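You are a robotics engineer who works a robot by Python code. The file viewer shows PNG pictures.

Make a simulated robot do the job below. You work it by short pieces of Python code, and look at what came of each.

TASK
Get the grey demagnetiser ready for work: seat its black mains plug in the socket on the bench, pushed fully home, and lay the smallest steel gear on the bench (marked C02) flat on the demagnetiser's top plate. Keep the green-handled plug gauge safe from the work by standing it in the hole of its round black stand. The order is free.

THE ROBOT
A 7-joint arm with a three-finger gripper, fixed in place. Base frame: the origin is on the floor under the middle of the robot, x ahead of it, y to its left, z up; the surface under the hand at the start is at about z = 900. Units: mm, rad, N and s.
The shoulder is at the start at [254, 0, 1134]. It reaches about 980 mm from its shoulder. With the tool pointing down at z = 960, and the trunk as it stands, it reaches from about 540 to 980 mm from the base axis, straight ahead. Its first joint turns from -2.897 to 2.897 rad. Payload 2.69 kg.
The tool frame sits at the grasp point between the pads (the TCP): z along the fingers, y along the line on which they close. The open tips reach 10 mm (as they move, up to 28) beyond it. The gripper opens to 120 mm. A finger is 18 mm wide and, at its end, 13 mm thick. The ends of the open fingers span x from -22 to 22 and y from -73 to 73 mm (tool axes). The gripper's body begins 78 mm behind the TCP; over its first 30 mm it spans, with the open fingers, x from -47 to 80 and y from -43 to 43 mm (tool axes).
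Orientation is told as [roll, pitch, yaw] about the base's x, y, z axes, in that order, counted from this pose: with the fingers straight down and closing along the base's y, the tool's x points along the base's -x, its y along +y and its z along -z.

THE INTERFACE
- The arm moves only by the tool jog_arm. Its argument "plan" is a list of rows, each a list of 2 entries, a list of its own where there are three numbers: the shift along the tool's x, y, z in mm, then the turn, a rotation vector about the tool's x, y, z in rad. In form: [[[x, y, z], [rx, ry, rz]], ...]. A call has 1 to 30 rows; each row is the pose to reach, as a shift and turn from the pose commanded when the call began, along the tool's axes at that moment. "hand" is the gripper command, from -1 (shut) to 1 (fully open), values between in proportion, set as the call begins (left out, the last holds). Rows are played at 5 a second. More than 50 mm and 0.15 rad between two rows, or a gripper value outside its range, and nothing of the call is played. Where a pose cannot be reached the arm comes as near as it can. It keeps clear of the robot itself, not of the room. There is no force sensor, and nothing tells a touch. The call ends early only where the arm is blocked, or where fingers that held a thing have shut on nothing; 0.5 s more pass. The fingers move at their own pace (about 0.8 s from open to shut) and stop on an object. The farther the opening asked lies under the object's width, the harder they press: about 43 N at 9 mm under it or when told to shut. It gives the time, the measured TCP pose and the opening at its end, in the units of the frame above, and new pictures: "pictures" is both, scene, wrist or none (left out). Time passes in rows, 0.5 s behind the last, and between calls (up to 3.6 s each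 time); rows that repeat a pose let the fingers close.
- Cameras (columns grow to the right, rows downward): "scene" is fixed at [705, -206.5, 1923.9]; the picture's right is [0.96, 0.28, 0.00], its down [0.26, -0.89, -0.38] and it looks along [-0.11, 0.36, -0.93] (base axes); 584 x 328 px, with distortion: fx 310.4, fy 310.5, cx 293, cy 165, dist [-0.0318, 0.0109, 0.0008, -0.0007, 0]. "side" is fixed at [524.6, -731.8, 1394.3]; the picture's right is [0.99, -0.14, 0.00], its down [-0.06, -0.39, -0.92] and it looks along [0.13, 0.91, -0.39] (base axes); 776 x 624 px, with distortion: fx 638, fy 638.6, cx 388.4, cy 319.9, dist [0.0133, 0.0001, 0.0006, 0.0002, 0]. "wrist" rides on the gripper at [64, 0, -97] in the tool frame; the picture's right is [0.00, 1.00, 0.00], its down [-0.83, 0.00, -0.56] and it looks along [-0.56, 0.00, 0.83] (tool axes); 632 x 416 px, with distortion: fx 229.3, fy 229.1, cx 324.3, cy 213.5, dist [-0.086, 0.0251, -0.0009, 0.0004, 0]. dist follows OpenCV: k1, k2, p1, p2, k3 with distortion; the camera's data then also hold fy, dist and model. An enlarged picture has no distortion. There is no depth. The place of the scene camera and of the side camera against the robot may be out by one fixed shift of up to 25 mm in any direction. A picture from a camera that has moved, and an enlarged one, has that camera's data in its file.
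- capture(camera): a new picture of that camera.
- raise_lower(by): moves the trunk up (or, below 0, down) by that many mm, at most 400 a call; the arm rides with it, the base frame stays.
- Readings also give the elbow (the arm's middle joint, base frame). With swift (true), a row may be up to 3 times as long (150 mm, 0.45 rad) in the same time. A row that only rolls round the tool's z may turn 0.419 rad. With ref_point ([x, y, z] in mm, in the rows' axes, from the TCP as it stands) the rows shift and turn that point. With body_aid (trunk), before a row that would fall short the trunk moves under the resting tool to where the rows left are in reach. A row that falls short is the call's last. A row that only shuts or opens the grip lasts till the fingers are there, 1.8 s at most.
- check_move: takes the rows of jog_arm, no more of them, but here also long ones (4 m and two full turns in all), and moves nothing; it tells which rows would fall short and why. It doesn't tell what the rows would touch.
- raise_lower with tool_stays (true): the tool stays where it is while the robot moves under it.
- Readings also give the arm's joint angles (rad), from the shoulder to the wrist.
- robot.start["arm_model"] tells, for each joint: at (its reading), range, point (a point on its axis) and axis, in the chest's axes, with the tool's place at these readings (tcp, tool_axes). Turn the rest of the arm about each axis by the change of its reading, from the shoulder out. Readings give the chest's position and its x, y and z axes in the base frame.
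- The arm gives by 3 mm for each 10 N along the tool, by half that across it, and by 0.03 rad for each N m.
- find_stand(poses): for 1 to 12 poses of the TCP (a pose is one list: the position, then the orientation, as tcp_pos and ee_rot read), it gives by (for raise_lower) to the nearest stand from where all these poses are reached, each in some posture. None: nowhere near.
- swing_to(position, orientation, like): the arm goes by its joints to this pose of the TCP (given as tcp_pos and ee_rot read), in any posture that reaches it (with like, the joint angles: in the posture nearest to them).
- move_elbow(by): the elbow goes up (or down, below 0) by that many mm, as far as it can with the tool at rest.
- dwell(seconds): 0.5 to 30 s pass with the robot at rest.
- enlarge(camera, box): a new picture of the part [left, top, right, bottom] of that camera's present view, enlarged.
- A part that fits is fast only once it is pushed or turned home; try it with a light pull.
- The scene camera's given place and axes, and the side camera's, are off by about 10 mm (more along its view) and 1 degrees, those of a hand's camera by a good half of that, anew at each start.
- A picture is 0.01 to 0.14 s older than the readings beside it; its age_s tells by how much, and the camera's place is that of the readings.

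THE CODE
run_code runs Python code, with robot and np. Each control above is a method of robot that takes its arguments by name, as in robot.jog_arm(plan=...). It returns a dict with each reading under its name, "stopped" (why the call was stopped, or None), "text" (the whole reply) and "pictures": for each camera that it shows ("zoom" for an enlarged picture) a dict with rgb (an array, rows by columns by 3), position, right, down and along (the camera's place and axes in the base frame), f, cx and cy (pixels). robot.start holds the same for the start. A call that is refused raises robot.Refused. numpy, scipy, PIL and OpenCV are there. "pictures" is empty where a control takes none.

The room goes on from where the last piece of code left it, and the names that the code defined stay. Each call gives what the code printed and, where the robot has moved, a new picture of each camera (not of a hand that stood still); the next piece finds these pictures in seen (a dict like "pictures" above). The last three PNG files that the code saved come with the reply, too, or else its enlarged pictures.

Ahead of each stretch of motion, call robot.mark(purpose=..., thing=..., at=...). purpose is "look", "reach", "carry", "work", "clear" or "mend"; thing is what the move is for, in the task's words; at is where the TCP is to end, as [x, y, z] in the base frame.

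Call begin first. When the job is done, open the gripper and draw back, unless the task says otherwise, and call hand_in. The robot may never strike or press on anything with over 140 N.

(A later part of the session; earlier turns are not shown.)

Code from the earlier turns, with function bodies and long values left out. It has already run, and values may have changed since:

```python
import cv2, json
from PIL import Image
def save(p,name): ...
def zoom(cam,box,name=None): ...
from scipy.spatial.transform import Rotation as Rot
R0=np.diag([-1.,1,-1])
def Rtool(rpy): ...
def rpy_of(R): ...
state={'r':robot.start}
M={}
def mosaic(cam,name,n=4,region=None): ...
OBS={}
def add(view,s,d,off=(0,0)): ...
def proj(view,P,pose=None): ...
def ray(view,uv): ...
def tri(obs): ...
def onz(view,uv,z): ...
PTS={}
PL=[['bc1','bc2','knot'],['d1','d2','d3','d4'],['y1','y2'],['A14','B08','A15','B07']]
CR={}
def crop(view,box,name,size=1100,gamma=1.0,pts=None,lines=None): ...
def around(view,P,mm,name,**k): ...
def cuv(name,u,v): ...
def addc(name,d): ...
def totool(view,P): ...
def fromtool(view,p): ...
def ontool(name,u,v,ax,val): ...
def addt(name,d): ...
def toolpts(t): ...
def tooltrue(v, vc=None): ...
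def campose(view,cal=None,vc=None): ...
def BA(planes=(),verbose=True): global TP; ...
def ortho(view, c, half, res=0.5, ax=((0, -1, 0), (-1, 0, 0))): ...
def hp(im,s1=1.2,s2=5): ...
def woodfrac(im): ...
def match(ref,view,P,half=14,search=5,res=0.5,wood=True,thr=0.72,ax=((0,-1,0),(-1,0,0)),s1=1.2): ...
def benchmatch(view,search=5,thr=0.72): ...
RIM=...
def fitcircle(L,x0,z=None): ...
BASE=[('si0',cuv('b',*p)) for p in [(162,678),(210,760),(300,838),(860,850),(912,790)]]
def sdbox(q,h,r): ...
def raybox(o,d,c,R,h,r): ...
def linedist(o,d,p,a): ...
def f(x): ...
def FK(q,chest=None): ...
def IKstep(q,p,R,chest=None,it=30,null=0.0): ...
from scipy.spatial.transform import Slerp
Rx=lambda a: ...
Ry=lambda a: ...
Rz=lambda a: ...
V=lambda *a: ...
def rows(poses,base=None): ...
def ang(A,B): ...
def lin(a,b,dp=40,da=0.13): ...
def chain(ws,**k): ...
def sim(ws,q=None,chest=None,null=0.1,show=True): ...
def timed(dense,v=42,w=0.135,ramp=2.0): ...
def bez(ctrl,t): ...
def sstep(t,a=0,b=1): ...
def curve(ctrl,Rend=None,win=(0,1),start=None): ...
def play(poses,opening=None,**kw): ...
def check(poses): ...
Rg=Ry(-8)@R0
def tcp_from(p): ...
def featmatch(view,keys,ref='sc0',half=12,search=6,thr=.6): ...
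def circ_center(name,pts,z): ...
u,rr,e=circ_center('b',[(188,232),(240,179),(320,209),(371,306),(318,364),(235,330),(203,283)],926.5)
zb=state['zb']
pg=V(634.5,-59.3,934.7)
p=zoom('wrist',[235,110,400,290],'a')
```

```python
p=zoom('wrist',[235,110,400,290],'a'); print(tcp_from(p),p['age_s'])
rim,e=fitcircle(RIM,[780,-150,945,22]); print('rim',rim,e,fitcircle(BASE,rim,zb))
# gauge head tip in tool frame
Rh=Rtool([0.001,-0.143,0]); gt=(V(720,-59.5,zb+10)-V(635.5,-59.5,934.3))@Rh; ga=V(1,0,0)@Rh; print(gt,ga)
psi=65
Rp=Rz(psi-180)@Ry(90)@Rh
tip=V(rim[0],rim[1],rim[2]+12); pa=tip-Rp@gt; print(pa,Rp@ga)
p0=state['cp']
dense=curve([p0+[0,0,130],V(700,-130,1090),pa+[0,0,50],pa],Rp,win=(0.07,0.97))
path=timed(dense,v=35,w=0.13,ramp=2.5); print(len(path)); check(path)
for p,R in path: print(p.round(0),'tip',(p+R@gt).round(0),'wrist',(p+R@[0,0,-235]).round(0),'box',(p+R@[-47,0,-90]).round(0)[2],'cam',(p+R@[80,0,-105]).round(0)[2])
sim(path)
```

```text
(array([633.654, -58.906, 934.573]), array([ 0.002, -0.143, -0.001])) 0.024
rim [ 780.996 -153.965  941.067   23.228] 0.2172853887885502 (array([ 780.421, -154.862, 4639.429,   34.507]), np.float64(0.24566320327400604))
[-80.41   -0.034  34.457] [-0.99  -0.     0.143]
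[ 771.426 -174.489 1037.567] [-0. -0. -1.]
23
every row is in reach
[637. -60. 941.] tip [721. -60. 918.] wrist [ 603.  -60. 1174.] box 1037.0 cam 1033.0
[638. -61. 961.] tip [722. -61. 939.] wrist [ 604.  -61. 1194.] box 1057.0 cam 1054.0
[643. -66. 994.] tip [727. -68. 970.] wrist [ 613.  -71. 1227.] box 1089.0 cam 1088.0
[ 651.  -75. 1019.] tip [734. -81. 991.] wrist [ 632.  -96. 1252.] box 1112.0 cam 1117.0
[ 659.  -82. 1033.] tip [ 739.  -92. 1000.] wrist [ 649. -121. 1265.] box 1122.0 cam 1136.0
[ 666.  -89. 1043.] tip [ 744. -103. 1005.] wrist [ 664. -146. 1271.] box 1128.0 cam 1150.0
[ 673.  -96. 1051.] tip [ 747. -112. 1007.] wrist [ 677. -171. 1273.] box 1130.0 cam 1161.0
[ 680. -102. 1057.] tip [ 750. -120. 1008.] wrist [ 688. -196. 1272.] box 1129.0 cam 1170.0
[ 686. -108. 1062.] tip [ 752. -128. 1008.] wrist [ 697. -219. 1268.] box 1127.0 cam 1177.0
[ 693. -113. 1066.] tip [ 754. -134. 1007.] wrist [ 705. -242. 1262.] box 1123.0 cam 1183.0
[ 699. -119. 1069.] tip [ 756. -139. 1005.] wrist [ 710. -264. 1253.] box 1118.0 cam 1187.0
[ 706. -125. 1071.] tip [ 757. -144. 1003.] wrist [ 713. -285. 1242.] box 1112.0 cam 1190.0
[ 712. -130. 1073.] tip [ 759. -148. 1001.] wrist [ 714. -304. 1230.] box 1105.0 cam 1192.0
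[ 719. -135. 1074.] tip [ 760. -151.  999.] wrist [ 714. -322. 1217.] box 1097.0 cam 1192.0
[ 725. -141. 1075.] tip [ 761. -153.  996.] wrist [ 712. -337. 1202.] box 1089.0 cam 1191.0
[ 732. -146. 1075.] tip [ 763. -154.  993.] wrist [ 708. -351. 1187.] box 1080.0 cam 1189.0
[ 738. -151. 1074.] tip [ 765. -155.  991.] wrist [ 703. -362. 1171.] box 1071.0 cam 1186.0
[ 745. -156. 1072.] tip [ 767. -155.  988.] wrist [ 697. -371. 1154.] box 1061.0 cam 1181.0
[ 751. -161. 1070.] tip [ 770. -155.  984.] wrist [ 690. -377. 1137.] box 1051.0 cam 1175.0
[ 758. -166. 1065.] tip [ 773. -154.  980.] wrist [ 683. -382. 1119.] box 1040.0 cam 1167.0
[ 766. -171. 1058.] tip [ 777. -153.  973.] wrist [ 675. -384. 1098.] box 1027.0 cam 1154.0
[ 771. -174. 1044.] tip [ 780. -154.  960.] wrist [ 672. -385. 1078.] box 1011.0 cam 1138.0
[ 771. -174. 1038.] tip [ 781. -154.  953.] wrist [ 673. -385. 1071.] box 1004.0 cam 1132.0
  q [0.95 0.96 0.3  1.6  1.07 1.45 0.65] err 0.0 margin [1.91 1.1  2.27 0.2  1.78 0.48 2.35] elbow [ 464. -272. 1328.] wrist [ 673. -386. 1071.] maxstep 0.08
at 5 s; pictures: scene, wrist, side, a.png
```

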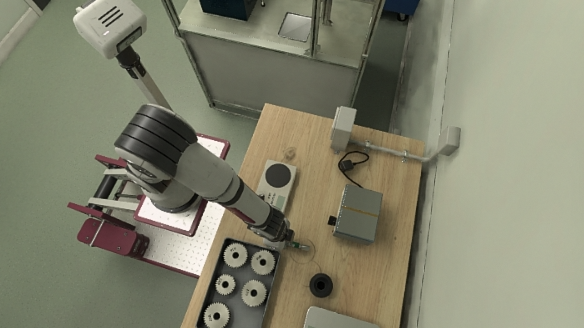

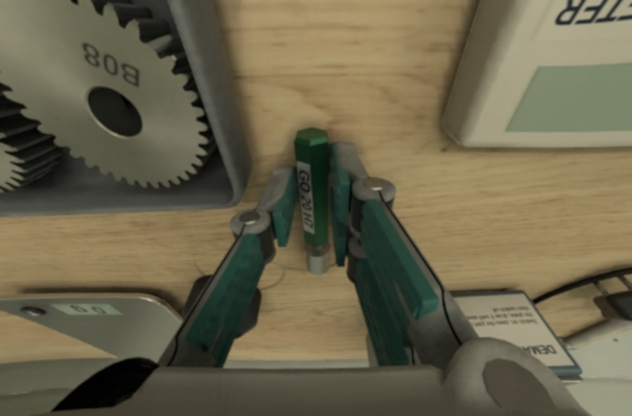

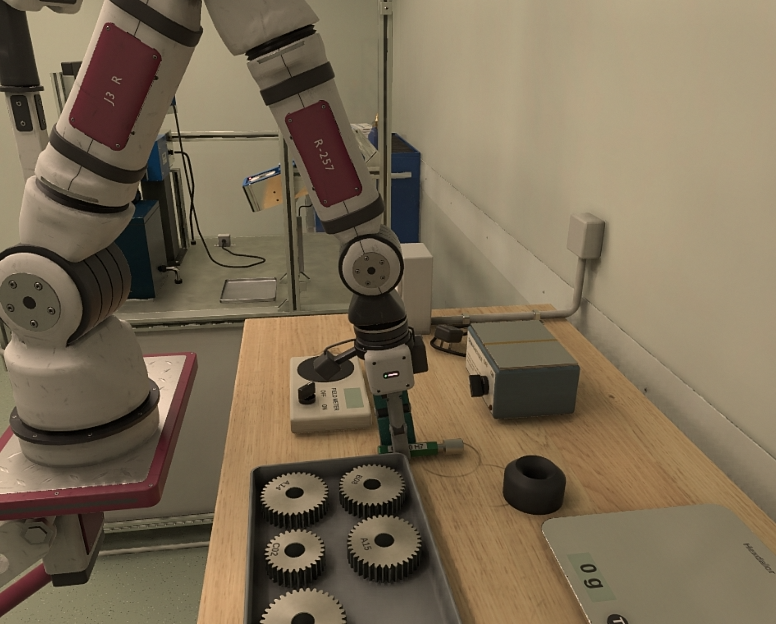

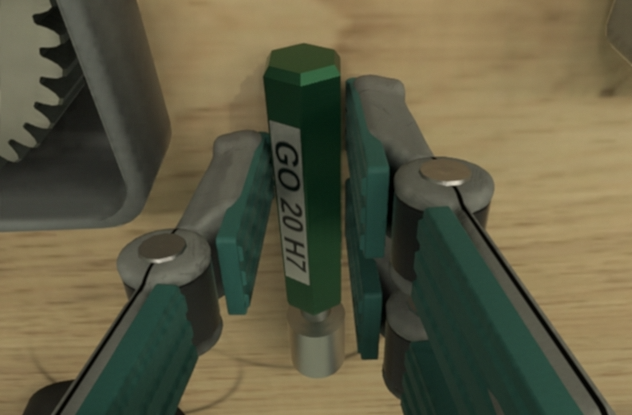

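```python
def timed(dense,v=42,w=0.135,ramp=2.0,out=None):
    P=np.array([p for p,R in dense]); Rs_=Rot.from_matrix([R for p,R in dense]); out=out or ramp+1
    ds=np.maximum(np.linalg.norm(np.diff(P,axis=0),axis=1)/v,(Rs_[:-1].inv()*Rs_[1:]).magnitude()/w)+1e-9
    s=np.r_[0,np.cumsum(ds)]
    for n in range(1,200):
        k=np.arange(n)+.5; vel=np.minimum(np.minimum(1,k/max(ramp,1e-6)),sstep((n-k)/out))
        if vel.sum()>=s[-1]: break
    u=np.minimum(np.cumsum(vel)/vel.sum()*s[-1],s[-1]); sl=Slerp(s,Rs_)
    return [(np.array([np.interp(t,s,P[:,i]) for i in range(3)]),sl(t).as_matrix()) for t in u]
path=[(state['cp'],state['cR'])]+timed(dense,v=35,w=0.13,ramp=2.5); print(len(path))
robot.mark(purpose='carry',thing='green-handled plug gauge',at=pa.round().tolist())
r=play(path)
mosaic('wrist','w2',4); mosaic('side','si2',4,(380,200,700,600)); mosaic('scene','sc2',6,(270,240,370,328))
print(tcp_from(M['w2']))
around('si2',tip+[0,0,20],100,'a',gamma=.7); around('sc2',tip+[0,0,20],70,'b',gamma=.7); crop('w2',(900,450,1900,1600),'c',gamma=.7)
```

```text
24
time_s: 10.4
tcp_pos: [771.8, -174.8, 1037.8]
ee_rot: [-0.017, 1.429, -2.03]
opening: 19.2
joint angles: [0.857, 0.941, 0.168, 1.604, 1.15, 1.525, 0.614]
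elbow: [479.5, -251.5, 1334.1]
joints allow a turn about the tool's z of: [2.443, -4.887]
trunk travel left (down, up): [-431.0, 155.0]
chest position: [254.1, -0.6, 1134.8]
chest axes: [[1.0, 0.0, -0.0009], [0.0, 1.0, 0.0006], [0.0009, -0.0006, 1.0]]
stopped None rows 24 dpos [ 0.374 -0.311  0.233] drot [ 0.002  0.002 -0.005]
w2 (1798, 2717, 3) 25 tiles; cx,cy 1394.0 920.0 ['stopped', 'text', '3.60 times; it has an f, cx and cy of its own', 'pictures']
si2 (1600, 1276, 3) 6 tiles; cx,cy 34.0 482.0 ['stopped', 'text', '4.02 times; it has an f, cx and cy of its own', 'pictures']
sc2 (535, 619, 3) 4 tiles; cx,cy 146.0 -450.0 ['stopped', 'text', '5.83 times; it has an f, cx and cy of its own', 'pictures']
(array([ 772.296, -177.318, 1038.715]), array([-0.033,  1.425, -2.044]))
at 10 s; pictures: scene, wrist, side, a.png, b.png, c.png
```

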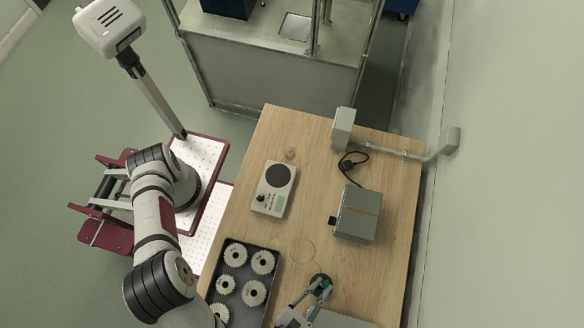

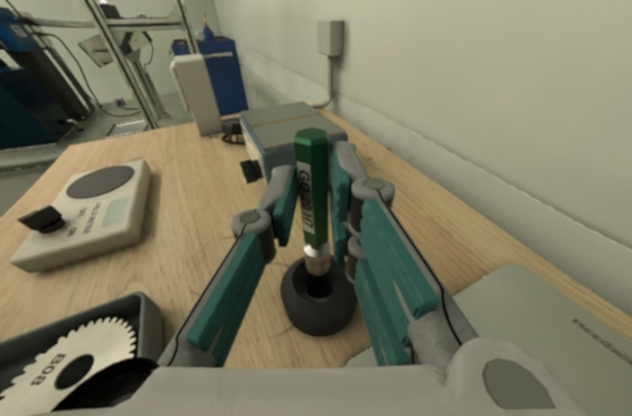

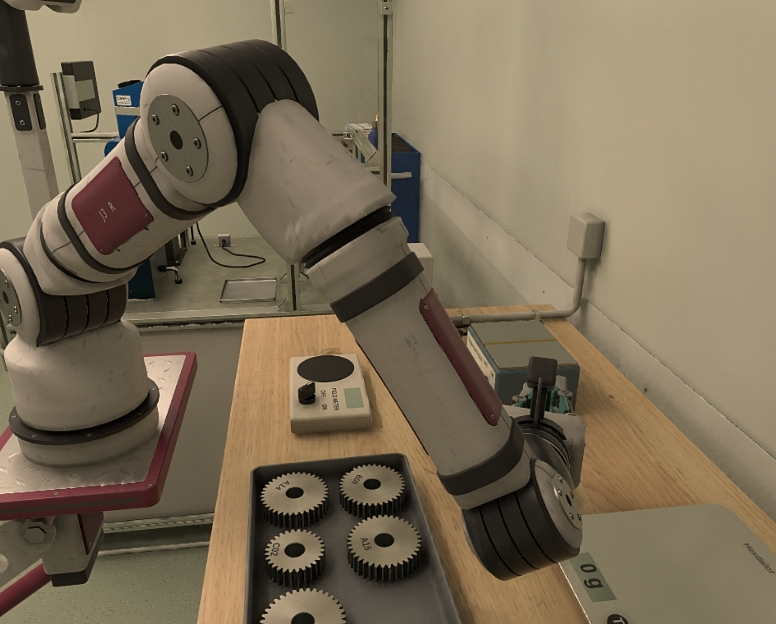

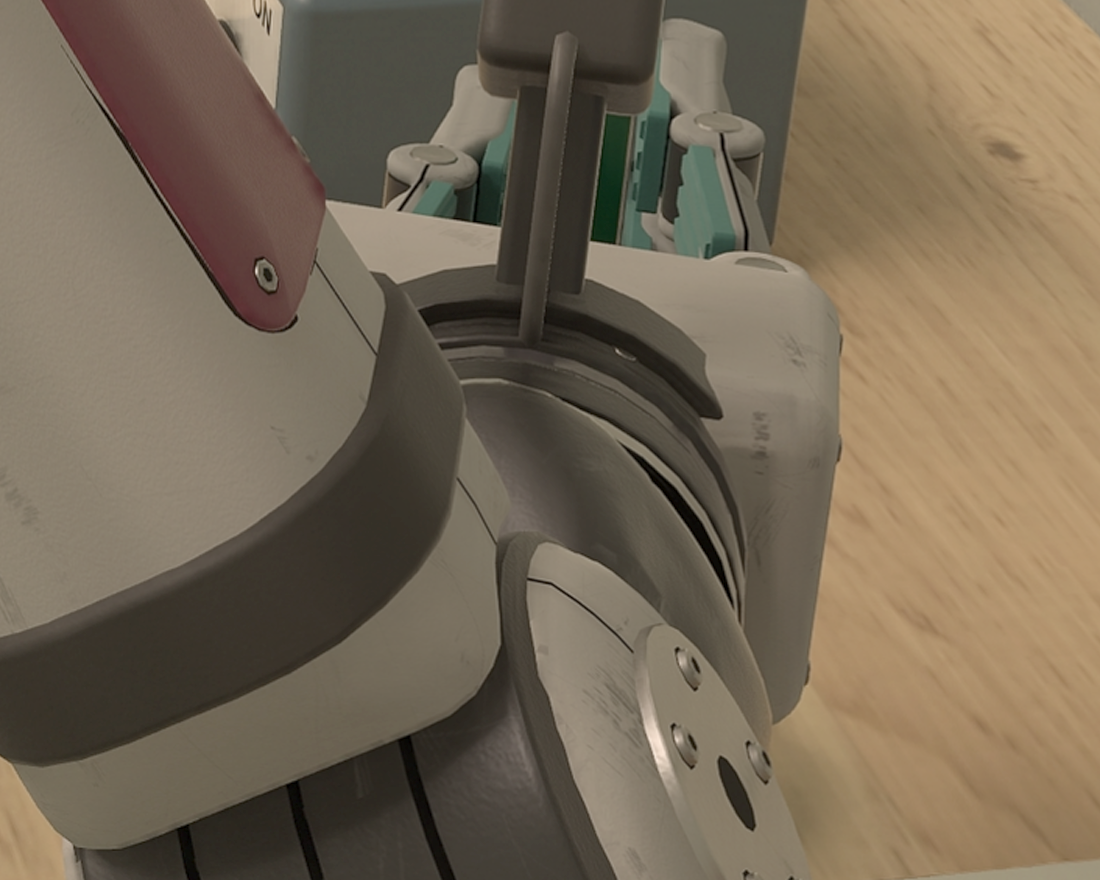

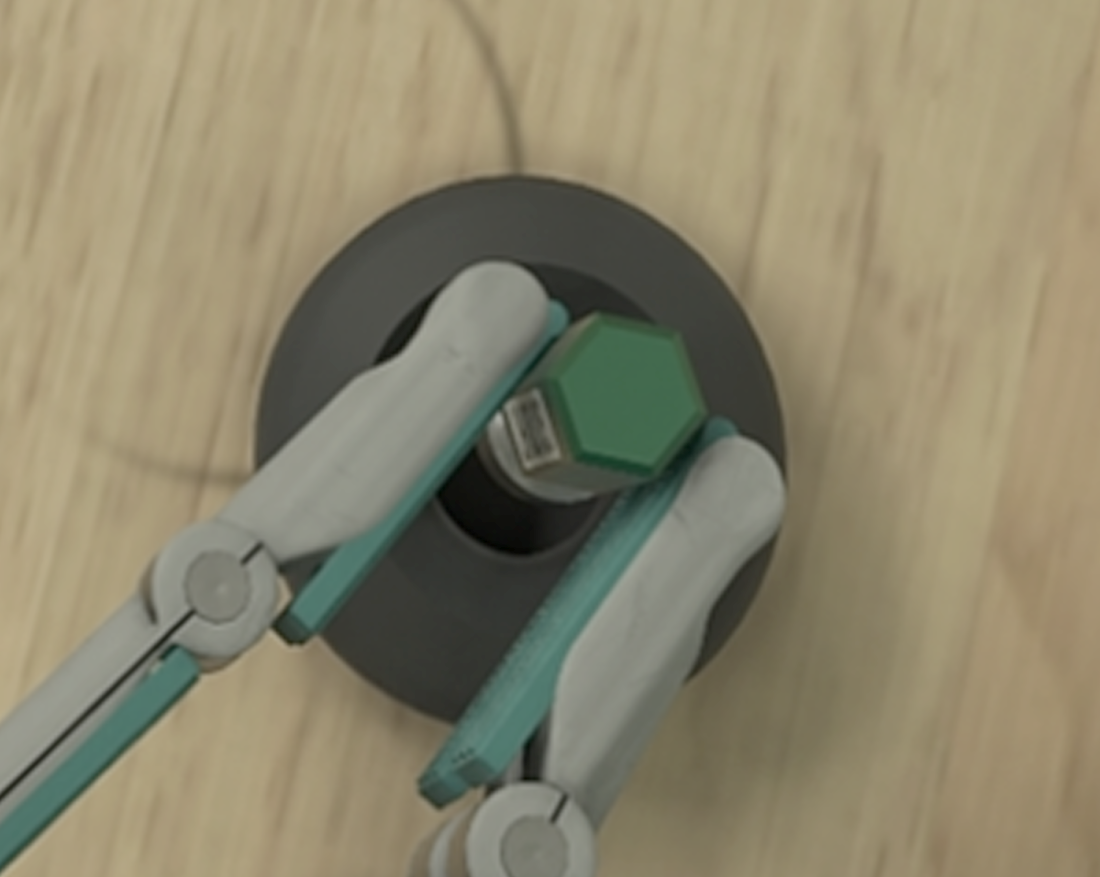

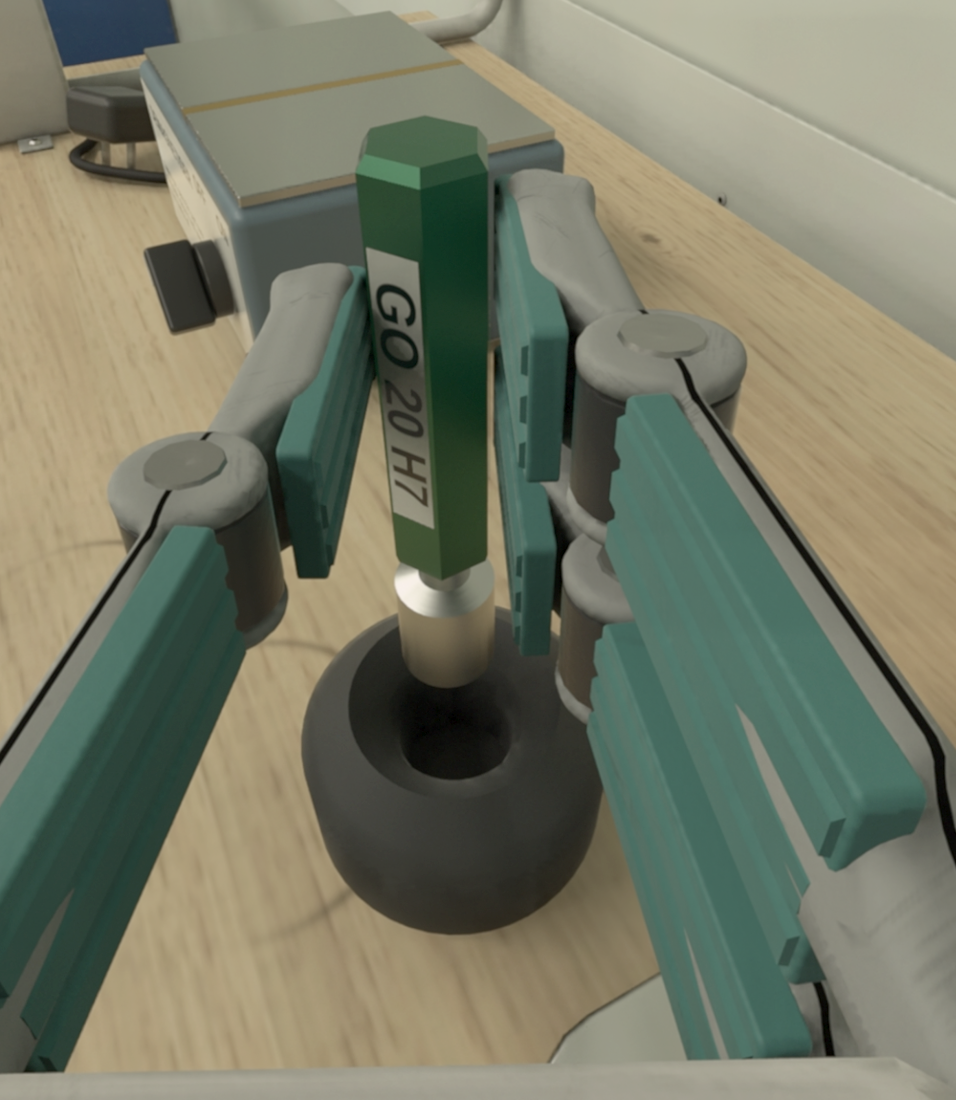

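```python
addc('c',dict(y2=(462,62),ws1=(721,200),foot=(35,141.5)))
benchmatch('w2',search=8,thr=.65)
BA(PL,verbose=False); benchmatch('w2',search=3,thr=.65); BA(PL,verbose=['y2','ws1','foot','C02'])
zb=state['zb']
rim,e=fitcircle(RIM,[780,-150,945,22]); print('rim',rim,e)
print('rim w2',fitcircle([('w2',cuv('c',*p)) for p in [(348,715),(365,662),(375,767),(450,795),(520,775),(400,786)]],rim,rim[2]))
# gauge: label corners by two views
for a,b in [((367,247),(505,402)),((419,262),(535,389)),((434,529),(None)),((394,513),None)]:
    o,d=ray('w2',cuv('c',*a)); print([ontool('c',*a,1,y).round(1) for y in ((-7.8,) if a[0]<400 else (-.7,))])
top=np.mean([onz('sc2',cuv('b',*p),1063) for p in [(603,322),(674,331),(699,401),(654,465),(581,455),(554,385)]],0); print('handle top',top)
print('head top',fitcircle([('sc2',cuv('b',*p)) for p in [(478,445),(492,475),(520,495),(555,503),(590,497)]],[781,-154,0,10],978))
print('top tri',tri({'sc2':cuv('b',627.5,393),'w2':cuv('c',423,141)}))
def circ(c,r,R=np.eye(3),n=48): t=np.linspace(0,2*np.pi,n); return np.array(c)+r*(np.cos(t)[:,None]*R[:,0]+np.sin(t)[:,None]*R[:,1])
pt,Rt=tooltrue('w2'); print(pt,pt+Rt@gt,Rt@ga)
L=[circ((rim[0],rim[1],z),10) for z in (953,977)]+[(circ(rim[:3],rim[3]),(0,255,0)),(circ((rim[0],rim[1],1063),8),(255,255,0))]
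around('sc2',tip+[0,0,20],45,'a',gamma=.7,lines=L,size=800); crop('w2',(1100,500,1650,1450),'b',gamma=.7,lines=L)
```

```text
w2 33 matches; shift [ 1.62  -4.907  0.   ] [0.751 0.535 0.   ]
cost 92.3 n 460 bench 900.09 TP [  22.3    3.9   61.5   10.6  -37.1   22.     4.3   17.1   40.4 -127.7  -91.6    6.3   41.7]
scene [ 4.9  7.2 -4.8] [5.  0.  8.6] sd [1.  1.4 1.5] [1.3 1.2 1.3]
side [-2.2 -5.2 -9.5] [-0.7  4.1 -4.2] sd [1.  1.1 0.7] [0.4 1.2 0.6]
wrist [6.  2.4 4.6] [-9.9  3.5 20.4] sd [0.2 0.2 0.4] [1.  1.1 1. ]
sc0 84 rms 0.32 
si0 73 rms 0.33 
w0 67 rms 0.35 [ 0.1  0.1  0.6  1.  -1.2 -1.5]
w1 31 rms 0.24 [ 0.3 -1.4 -0.2 -0.8  1.5 -0.2]
w2 36 rms 0.18 [-0.4  1.3 -0.4  0.4 -1.8  0.1]
w2 33 matches; shift [-0.04  -0.026  0.   ] [0.081 0.132 0.   ]
cost 91.8 n 460 bench 900.1 TP [  22.3    3.9   61.5   10.6  -37.1   21.9    4.3   17.1   40.4 -127.7  -91.7    6.3   41.7]
scene [ 4.9  7.2 -4.8] [5.  0.  8.6] sd [1.  1.4 1.5] [1.3 1.2 1.3]
side [-2.2 -5.2 -9.5] [-0.7  4.  -4.2] sd [1.  1.1 0.7] [0.4 1.2 0.6]
wrist [6.  2.4 4.6] [-9.9  3.5 20.4] sd [0.2 0.2 0.4] [1.  1.1 1. ]
sc0 84 rms 0.32 
si0 73 rms 0.33 
w0 67 rms 0.35 [ 0.1  0.1  0.6  1.  -1.2 -1.5]
w1 31 rms 0.25 [ 0.3 -1.4 -0.2 -0.8  1.5 -0.1]
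w2 36 rms 0.16 [-0.4  1.3 -0.4  0.4 -1.8  0.1]
C02 [ 504.4 -232.7  923.1] [0.5 0.5 0.6] {'sc0': 0.7, 'si0': 0.3, 'w0': 0.9}
y2 [898.   80.6 984.9] [0.6 0.7 0.5] {'sc0': 0.8, 'si0': 0.8, 'w0': 1.4, 'w2': 1.1}
foot [729.6 296.8 903.4] [0.7 1.  0.7] {'sc0': 0.1, 'si0': 0.3, 'w2': 0.3}
ws1 [1067.7   99.4  877.3] [1.  0.9 0.7] {'sc0': 1.0, 'si0': 0.5, 'w0': 0.5, 'w2': 0.2}
rim [ 782.021 -155.652  939.692   23.324] 0.22273790526815773
rim w2 (array([ 781.553, -156.249,  939.692,   22.446]), np.float64(0.4543912780027881))
[array([15.3, -7.8, 19.5])]
[array([14.6, -0.7, 15.8])]
[array([-36.9,  -0.7,  23.3])]
[array([-36.6,  -7.8,  27.4])]
handle top [ 782.106 -152.154 1063.   ]
head top (array([ 780.828, -152.822,    0.775,   10.359]), np.float64(0.2191898197042459))
top tri (array([ 782.411, -152.292, 1063.258]), array([0.35, 0.35]))
[ 771.405 -173.519 1037.412] [ 781.083 -152.822  952.967] [ 0.     0.003 -1.   ]
at 10 s; pictures: a.png, b.png
```

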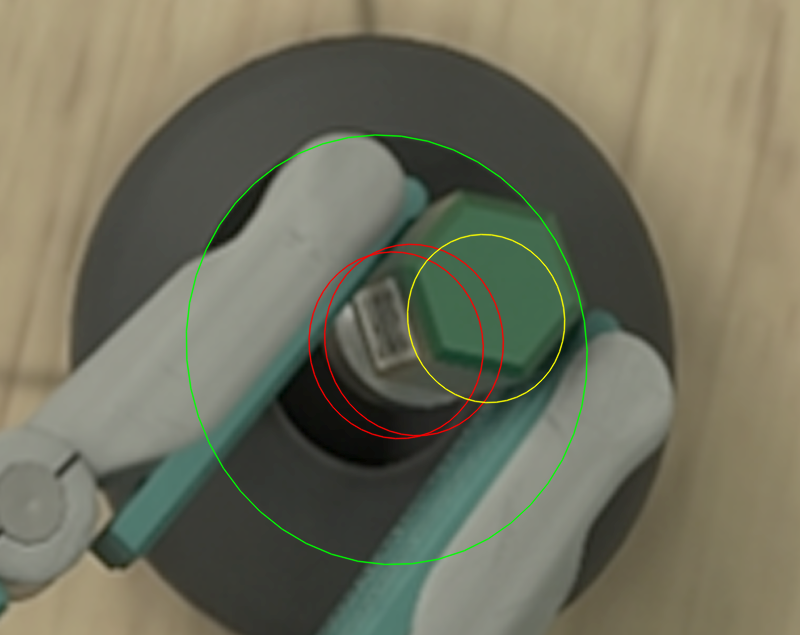

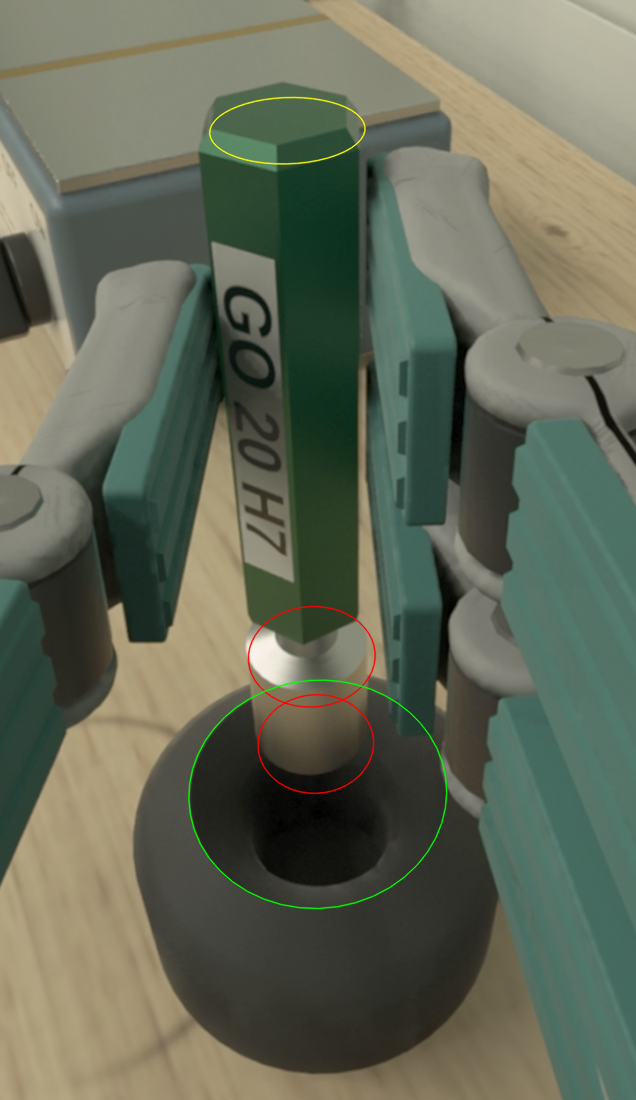

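```python
hc=V(781.6,-156.1,0)
u=proj('w2',(hc[0],hc[1],925))
im=crop('w2',(u[0]-90,u[1]-90,u[0]+90,u[1]+90),'a',size=720).astype(np.float32)
im=cv2.GaussianBlur(im,(0,0),4); g=im.mean(2); print(np.percentile(g,[1,10,30,50]))
lo,hi=np.percentile(g,[0.5,35]); g=np.clip((g-lo)/(hi-lo),0,1)*255; g=np.dstack([g]*3).astype(np.uint8); g2=g.copy()
view,s,off=CR['a']
for z,col in [(900,(255,0,0)),(905,(0,255,0)),(910,(0,128,255)),(929,(255,255,0))]:
    q=(proj('w2',circ((hc[0],hc[1],z),12.3))-off+.5)*s-.5; cv2.polylines(g2,[q.round().astype(np.int32)],False,col,1)
Image.fromarray(np.hstack([g,g2])).save('a.png')
```

```text
[ 1.256  3.461 10.065 20.704]
at 10 s; pictures: a.png
```

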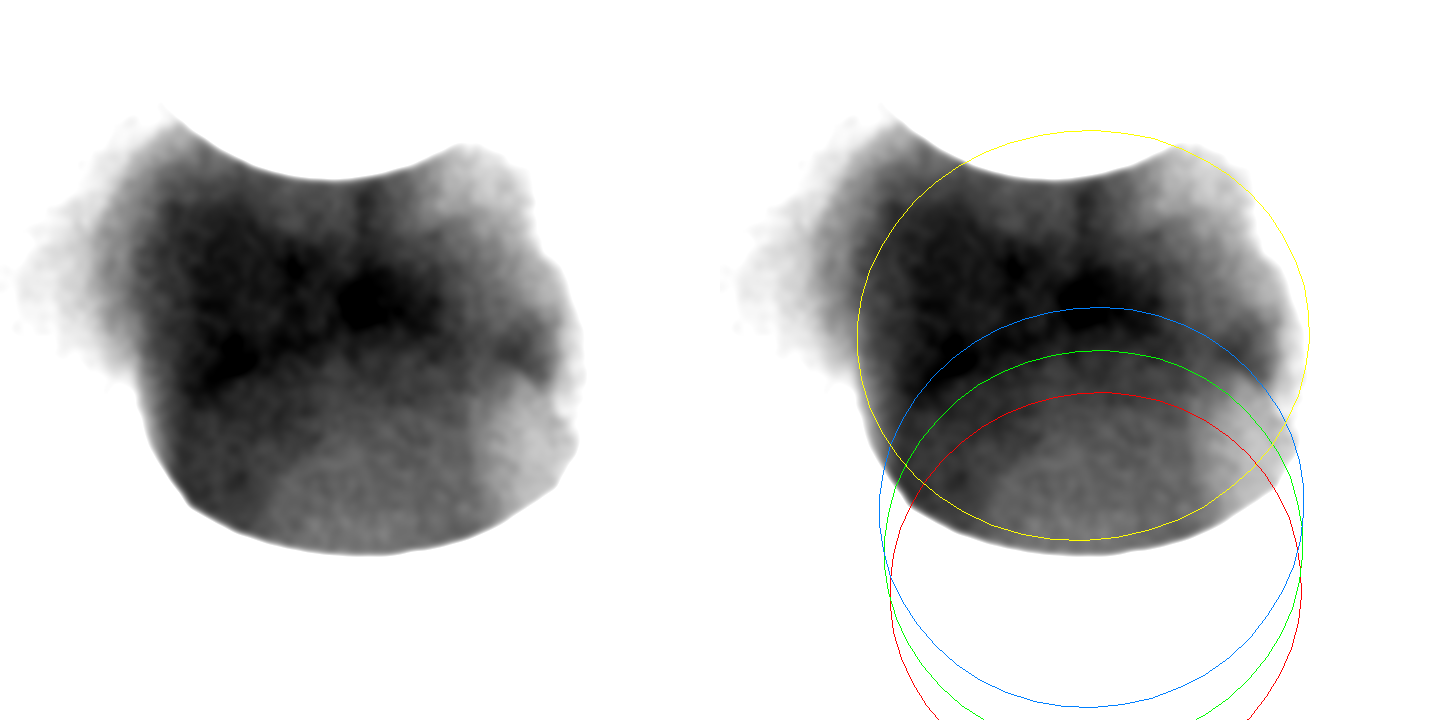

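```python
pe=state['cp']+V(0.7,-3.1,-44.5)
robot.mark(purpose='carry',thing='green-handled plug gauge',at=pe.round().tolist())
r=play(timed(curve([pe+[0,0,40],pe+[0,0,25],pe]),v=13,ramp=1.5))
mosaic('wrist','w3',4,(200,90,440,370)); mosaic('scene','sc3',6,(272,255,369,309))
print(tcp_from(M['w3']))
L=[(circ(rim[:3],rim[3]),(0,255,0)),(circ((rim[0],rim[1],1018.5),8),(255,255,0))]
around('sc3',tip+[0,0,20],45,'a',gamma=.7,lines=L,size=800)
def samebox(v,v0,b): d=V(M[v]['cx']-M[v0]['cx'],M[v]['cy']-M[v0]['cy']); return (b[0]+d[0],b[1]+d[1],b[2]+d[0],b[3]+d[1])
crop('w3',samebox('w3','w2',(1100,500,1650,1450)),'b',gamma=.7,lines=L);
```

```text
time_s: 11.8
tcp_pos: [771.2, -176.9, 994.7]
ee_rot: [-0.017, 1.429, -2.028]
opening: 19.2
joint angles: [0.855, 1.031, 0.162, 1.567, 1.14, 1.508, 0.564]
elbow: [491.1, -262.5, 1303.0]
joints allow a turn about the tool's z of: [2.443, -4.887]
trunk travel left (down, up): [-431.0, 155.0]
chest position: [254.1, -0.6, 1134.8]
chest axes: [[1.0, 0.0, -0.0009], [0.0, 1.0, 0.0006], [0.0009, -0.0006, 1.0]]
stopped None rows 6 dpos [-0.926  0.689  1.633] drot [ 0.002  0.002 -0.003]
w3 (1182, 1038, 3) 6 tiles; cx,cy 539.0 517.0 ['stopped', 'text', '3.68 times; it has an f, cx and cy of its own', 'pictures']
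sc3 (336, 599, 3) 1 tiles; cx,cy 133.0 -540.0 ['stopped', 'text', '5.85 times; it has an f, cx and cy of its own', 'pictures']
(array([ 772.036, -179.01 ,  995.69 ]), array([-0.023,  1.426, -2.034]))
at 12 s; pictures: scene, wrist, side, a.png, b.png
```

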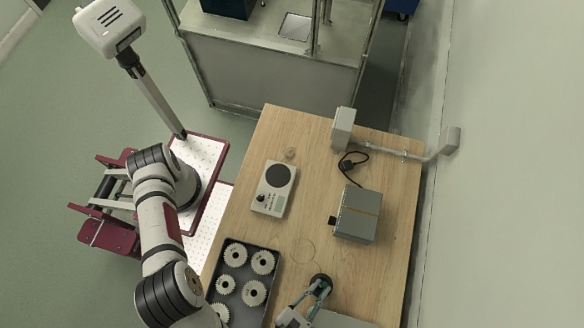

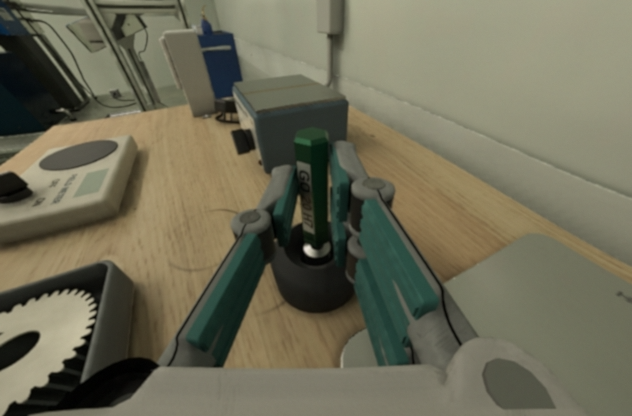

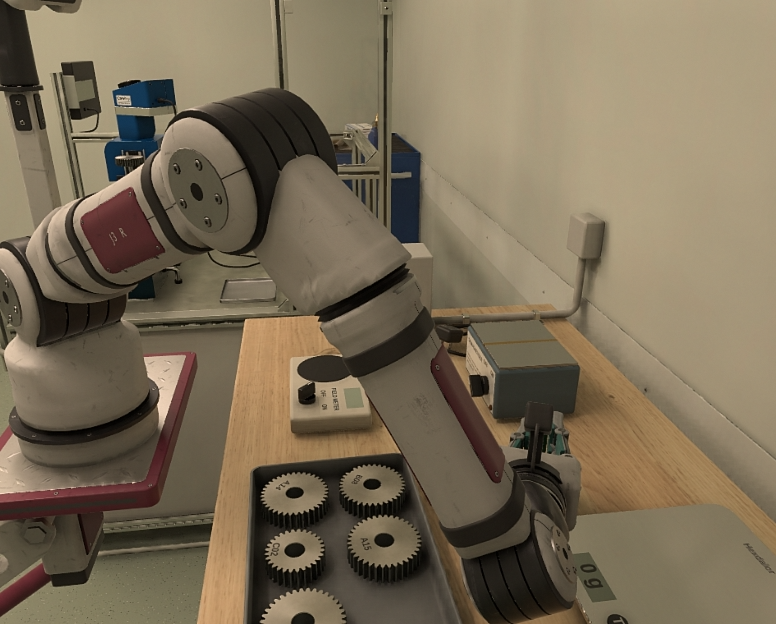

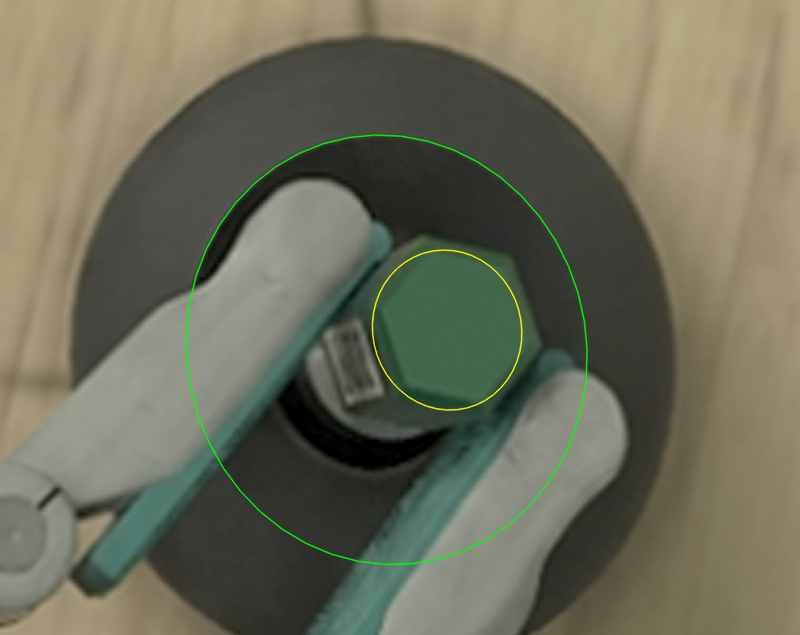

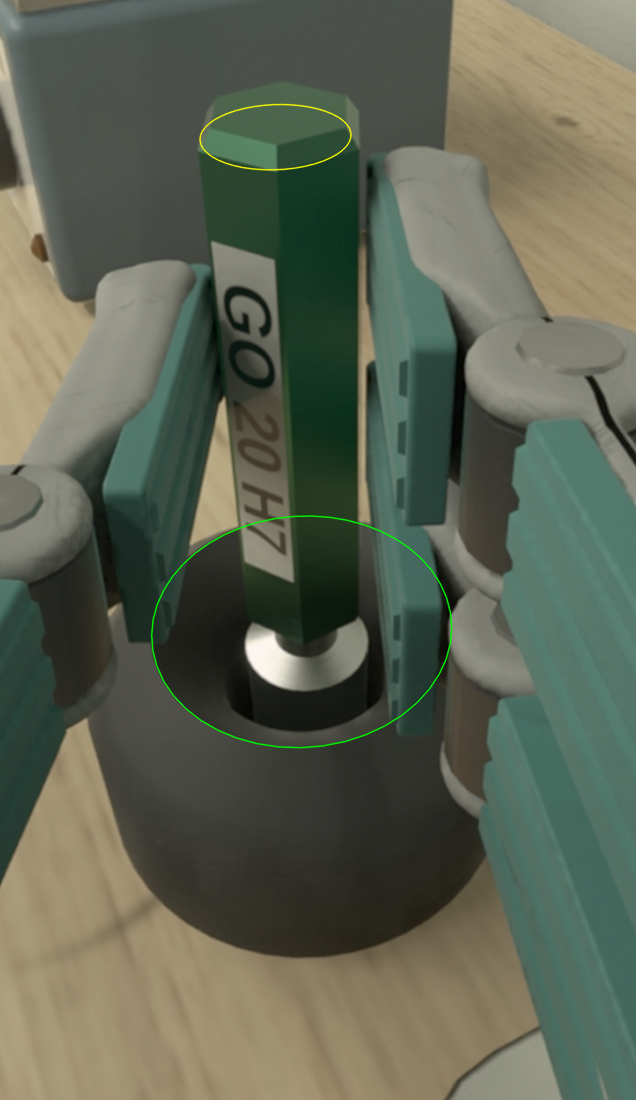

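```python
for k in ['C02','A14','B07','A15','B08']: print(k,PTS[k])
g=PTS['C02']
ims=[]
for v in ['sc0','w0','si0']:
    im=ortho(v,g,60,0.2); im=(255*(im/255.)**.6).astype(np.uint8); ims.append(im)
Image.fromarray(np.hstack(ims)).save('a.png')
ims=[ortho(v,(842,80,985),(95,70),0.25) for v in ['sc0','si0']]; Image.fromarray(np.hstack(ims)).save('b.png')
```

```text
C02 [ 504.424 -232.657  923.086]
A14 [ 504.957 -143.267  923.158]
B07 [ 510.363 -320.651  923.238]
A15 [ 594.426 -231.439  923.191]
B08 [ 593.345 -140.459  923.384]
at 12 s; pictures: a.png, b.png
```

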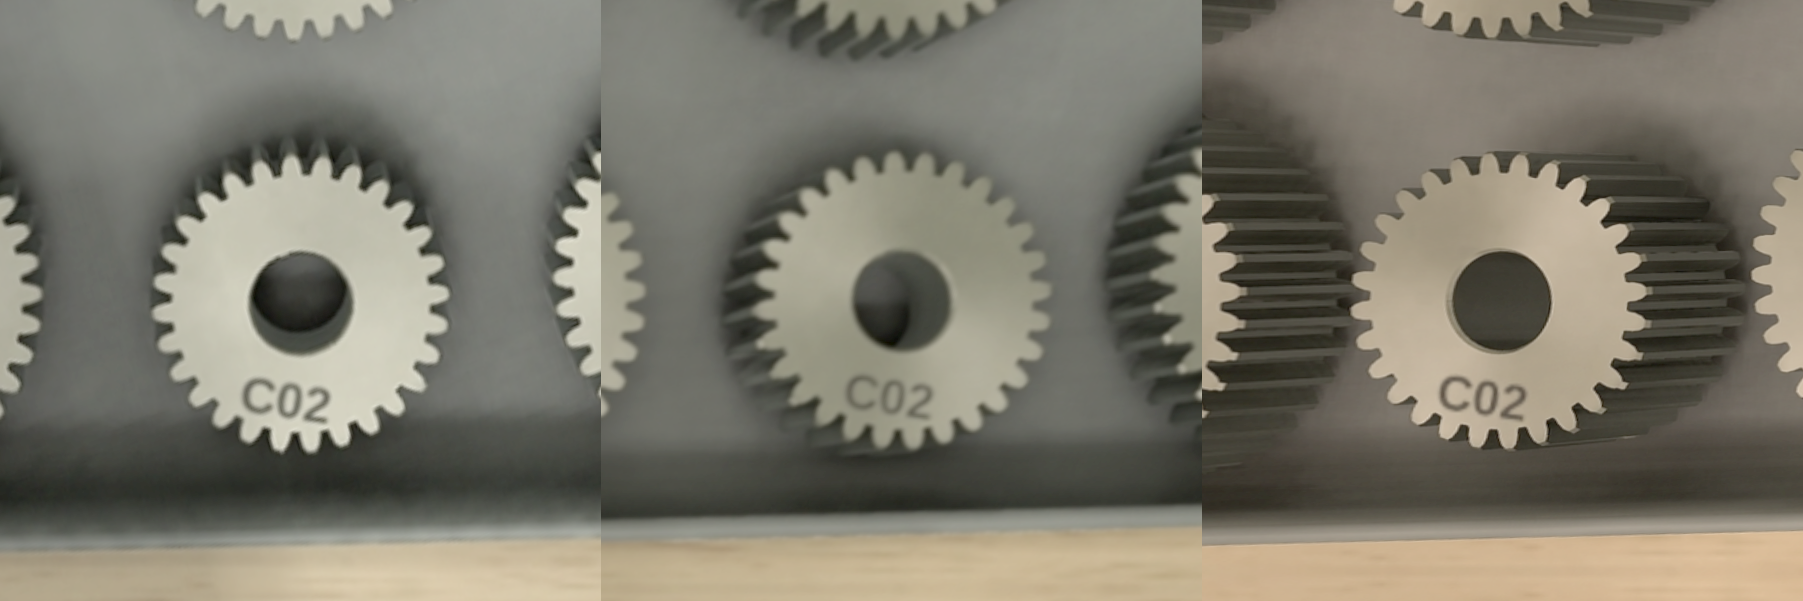

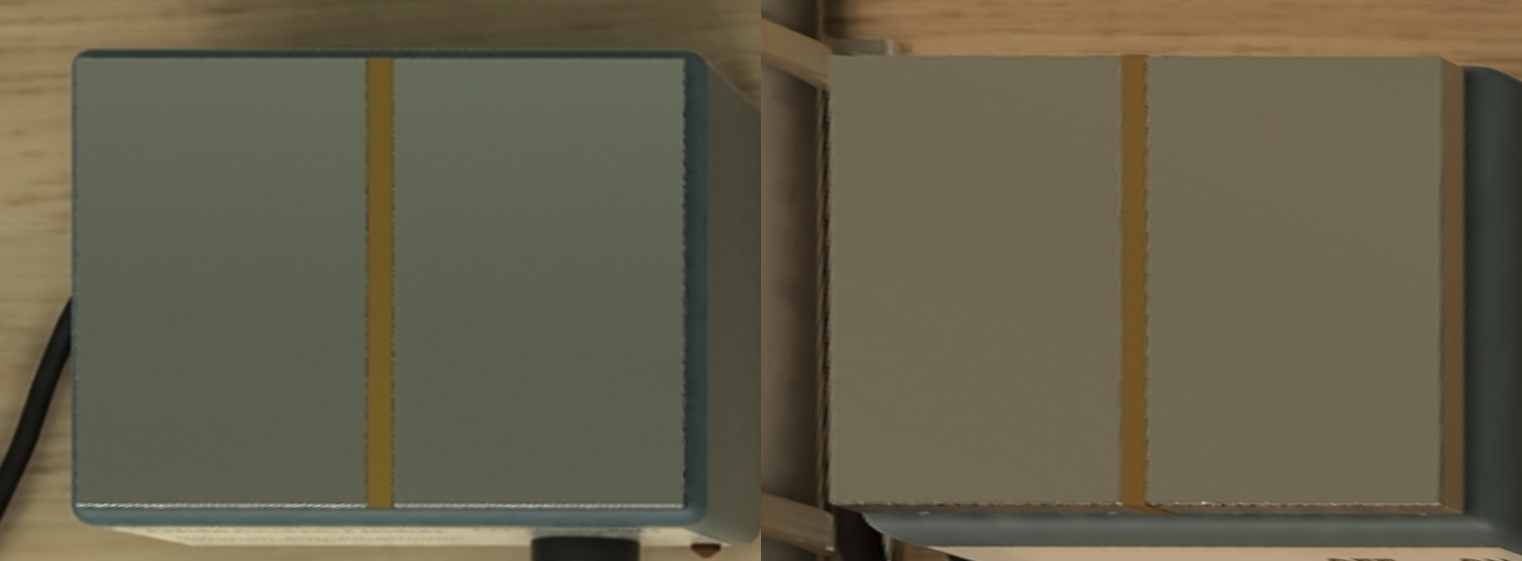

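```python
def clear(yaw,op=68,c=g[:2]):
    R=(Rz(yaw)@R0)[:2,:2]; h=op/2
    pts=[(x,y) for x in np.linspace(-22,22,23) for y in (h,h+14)]+[(x,-y) for x in np.linspace(-9,9,10) for y in (h,h+14)]
    P=c+np.array(pts)@R.T
    d={k:(np.linalg.norm(P-PTS[k][:2],axis=1).min()-38).round(1).item() for k in ['A14','B07','A15','B08']}
    d['wall']=(P[:,0]-(459-0.022*(P[:,1]-g[1]))).min().round(1).item(); return d
for y in (0,-10,-20,-30,-35,-40,-45,-50,-55,-140): print(y,clear(y))
Rgear=Rz(-40)@R0; pgear=V(g[0],g[1],931); pre=pgear+[0,0,45]
p0=state['cp']; back=-state['cR'][:,2]
dense=curve([p0+back*110+[0,0,10],V(660,-270,1060),pre+[0,0,80],pre],Rgear,win=(0.12,0.92))
path=timed(dense,v=42,w=.135); print(len(path)); check(path+[(pgear,Rgear)]); sim(path+[(pgear,Rgear)])
for p,R in path: print(p.round(0),'tips',(p+R@[-22,47,26]).round(0),(p+R@[-9,-47,26]).round(0),'wrist',(p+R@[0,0,-235]).round(0),'box',(p+R@[-47,0,-90]).round(0)[2],'cam',(p+R@[80,0,-105]).round(0)[2])
```

```text
0 {'A14': 3.4, 'B07': 2.0, 'A15': 37.5, 'B08': 42.2, 'wall': 24.2}
-10 {'A14': 2.1, 'B07': 1.5, 'A15': 30.6, 'B08': 38.5, 'wall': 27.2}
-20 {'A14': -0.9, 'B07': 4.2, 'A15': 24.2, 'B08': 37.3, 'wall': 19.6}
-30 {'A14': -0.9, 'B07': 9.4, 'A15': 17.4, 'B08': 38.8, 'wall': 12.8}
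-35 {'A14': 0.5, 'B07': 12.7, 'A15': 13.2, 'B08': 40.5, 'wall': 9.8}
-40 {'A14': 2.8, 'B07': 16.4, 'A15': 9.4, 'B08': 41.8, 'wall': 7.0}
-45 {'A14': 5.7, 'B07': 20.3, 'A15': 6.0, 'B08': 42.1, 'wall': 4.5}
-50 {'A14': 9.2, 'B07': 24.4, 'A15': 3.1, 'B08': 41.4, 'wall': 2.3}
-55 {'A14': 13.1, 'B07': 28.5, 'A15': 1.0, 'B08': 39.8, 'wall': 0.5}
-140 {'A14': 14.9, 'B07': -0.1, 'A15': 10.6, 'B08': 77.6, 'wall': 8.4}
19
every row is in reach
  q [ 0.82  0.41  0.08  2.4  -0.1   0.34  0.05] err 0.0 margin [1.87 1.02 2.39 0.17 1.74 0.41 2.41] elbow [ 386. -137. 1481.] wrist [ 504. -233. 1166.] maxstep 0.08
[ 768. -186.  995.] tips [ 820. -186.  970.] [ 736. -144.  983.] wrist [ 669. -397. 1029.] box 962.0 cam 1090.0
[ 752. -211. 1004.] tips [ 804. -210.  979.] [ 720. -169.  991.] wrist [ 654. -422. 1038.] box 970.0 cam 1098.0
[ 725. -236. 1017.] tips [ 778. -235.  992.] [ 692. -196. 1002.] wrist [ 635. -448. 1061.] box 988.0 cam 1115.0
[ 706. -245. 1024.] tips [ 759. -243. 1000.] [ 670. -210. 1004.] wrist [ 630. -458. 1089.] box 1004.0 cam 1130.0
[ 690. -250. 1029.] tips [ 744. -246. 1006.] [ 652. -220. 1005.] wrist [ 629. -460. 1114.] box 1018.0 cam 1141.0
[ 676. -253. 1033.] tips [ 729. -247. 1011.] [ 637. -228. 1005.] wrist [ 628. -457. 1138.] box 1032.0 cam 1150.0
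[ 662. -254. 1036.] tips [ 716. -246. 1014.] [ 622. -235. 1004.] wrist [ 626. -450. 1161.] box 1045.0 cam 1157.0
[ 649. -254. 1038.] tips [ 702. -245. 1016.] [ 608. -242. 1004.] wrist [ 624. -438. 1182.] box 1057.0 cam 1162.0
[ 636. -254. 1039.] tips [ 689. -243. 1018.] [ 595. -249. 1003.] wrist [ 621. -424. 1201.] box 1069.0 cam 1166.0
[ 622. -253. 1040.] tips [ 675. -241. 1019.] [ 582. -255. 1003.] wrist [ 615. -406. 1219.] box 1080.0 cam 1168.0
[ 609. -252. 1040.] tips [ 661. -238. 1019.] [ 570. -260. 1003.] wrist [ 608. -386. 1233.] box 1090.0 cam 1168.0
[ 595. -250. 1039.] tips [ 646. -234. 1017.] [ 558. -265. 1002.] wrist [ 599. -363. 1246.] box 1098.0 cam 1166.0
[ 581. -248. 1038.] tips [ 631. -231. 1015.] [ 546. -269. 1002.] wrist [ 588. -338. 1255.] box 1105.0 cam 1161.0
[ 566. -246. 1035.] tips [ 615. -227. 1012.] [ 533. -273. 1001.] wrist [ 573. -312. 1260.] box 1110.0 cam 1155.0
[ 550. -243. 1030.] tips [ 599. -222. 1006.] [ 520. -276.  998.] wrist [ 556. -285. 1261.] box 1111.0 cam 1145.0
[ 532. -239. 1021.] tips [ 579. -218.  996.] [ 506. -277.  992.] wrist [ 535. -256. 1255.] box 1108.0 cam 1131.0
[ 510. -234.  998.] tips [ 557. -212.  972.] [ 486. -276.  972.] wrist [ 510. -234. 1233.] box 1088.0 cam 1103.0
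[ 505. -233.  979.] tips [ 552. -211.  953.] [ 481. -274.  953.] wrist [ 505. -233. 1214.] box 1069.0 cam 1084.0
[ 504. -233.  976.] tips [ 551. -211.  950.] [ 481. -274.  950.] wrist [ 504. -233. 1211.] box 1066.0 cam 1081.0
at 12 s; pictures: scene, wrist, side
```

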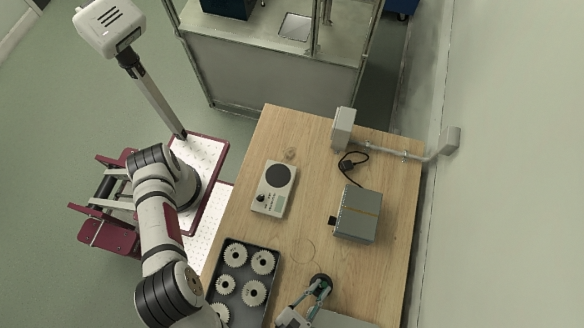

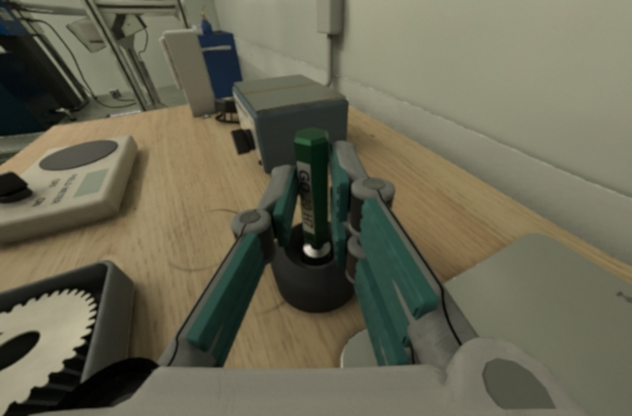

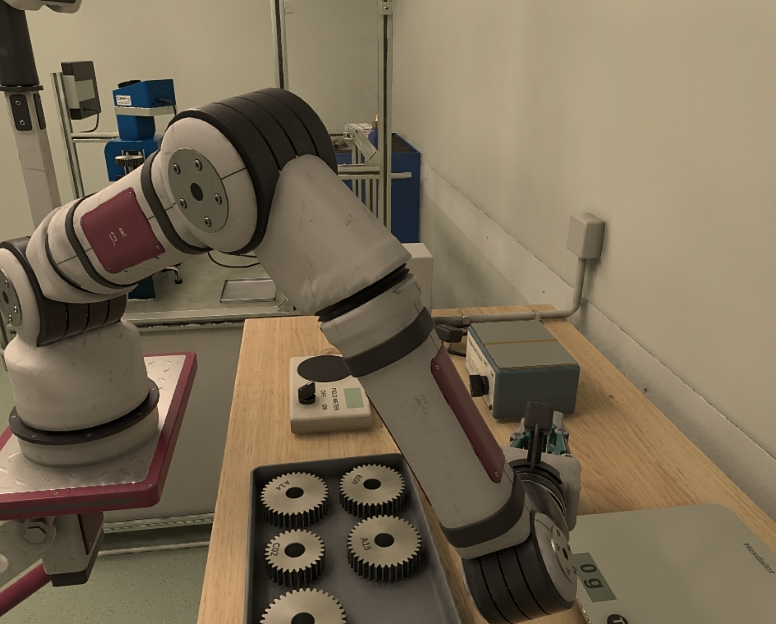

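```python
robot.mark(purpose='clear',thing='green-handled plug gauge',at=(state['cp']+[0,0,-1.5]).round().tolist())
r=play([(state['cp']+[0,0,-1.5],state['cR'])],opening=69)
Rgear=Rz(-44)@R0; pgear=V(g[0],g[1],931); pre=pgear+[0,0,42]
p0=state['cp']; back=-state['cR'][:,2]
dense=curve([p0+back*120+[0,0,10],V(660,-270,1060),pre+[0,0,80],pre],Rgear,win=(0.12,0.92))
path=timed(dense,v=42,w=.135,ramp=2.5)
robot.mark(purpose='reach',thing='smallest steel gear (C02)',at=pgear.round().tolist())
r=play(path)
mosaic('wrist','w4',4); mosaic('side','si4',4,(170,300,620,624))
print(tcp_from(M['w4']))
around('si4',fromtool('si4',(0,0,-30)),125,'a',gamma=.7); around('si4',(782,-156,960),90,'b',gamma=.7,size=700); crop('w4',(500,150,2300,1400),'c',gamma=.7,size=1400);
```

```text
time_s: 12.6
tcp_pos: [770.9, -178.2, 994.0]
ee_rot: [-0.037, 1.428, -2.046]
opening: 69.4
joint angles: [0.855, 1.033, 0.161, 1.566, 1.138, 1.51, 0.565]
elbow: [491.3, -265.1, 1305.4]
joints allow a turn about the tool's z of: [2.443, -4.887]
trunk travel left (down, up): [-431.0, 155.0]
chest position: [254.0, -0.6, 1134.8]
chest axes: [[1.0, 0.0, -0.0009], [0.0, 1.0, 0.0006], [0.0009, -0.0006, 1.0]]
stopped None rows 1 dpos [-1.226 -0.611  2.433] drot [ 0.003  0.005 -0.001]
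time_s: 16.6
tcp_pos: [502.7, -232.8, 972.8]
ee_rot: [0.002, -0.004, -0.766]
opening: 69.4
joint angles: [0.682, 0.283, -0.075, 2.384, 0.049, 0.471, -0.033]
elbow: [366.3, -94.7, 1500.2]
joints allow a turn about the tool's z of: [4.189, -4.189]
trunk travel left (down, up): [-431.0, 155.0]
chest position: [253.9, -0.2, 1134.9]
chest axes: [[1.0, 0.0001, -0.0007], [-0.0001, 1.0, 0.0003], [0.0007, -0.0003, 1.0]]
stopped None rows 19 dpos [-1.724 -0.143 -0.2  ] drot [-0.001 -0.004  0.002]
w4 (1798, 2717, 3) 25 tiles; cx,cy 1394.0 920.0 ['stopped', 'text', '3.60 times; it has an f, cx and cy of its own', 'pictures']
si4 (1297, 1797, 3) 9 tiles; cx,cy 873.0 83.0 ['stopped', 'text', '4.01 times; it has an f, cx and cy of its own', 'pictures']
(array([ 504.688, -232.094,  974.597]), array([ 0.001, -0.005, -0.767]))
at 17 s; pictures: scene, wrist, side, a.png, b.png, c.png
```

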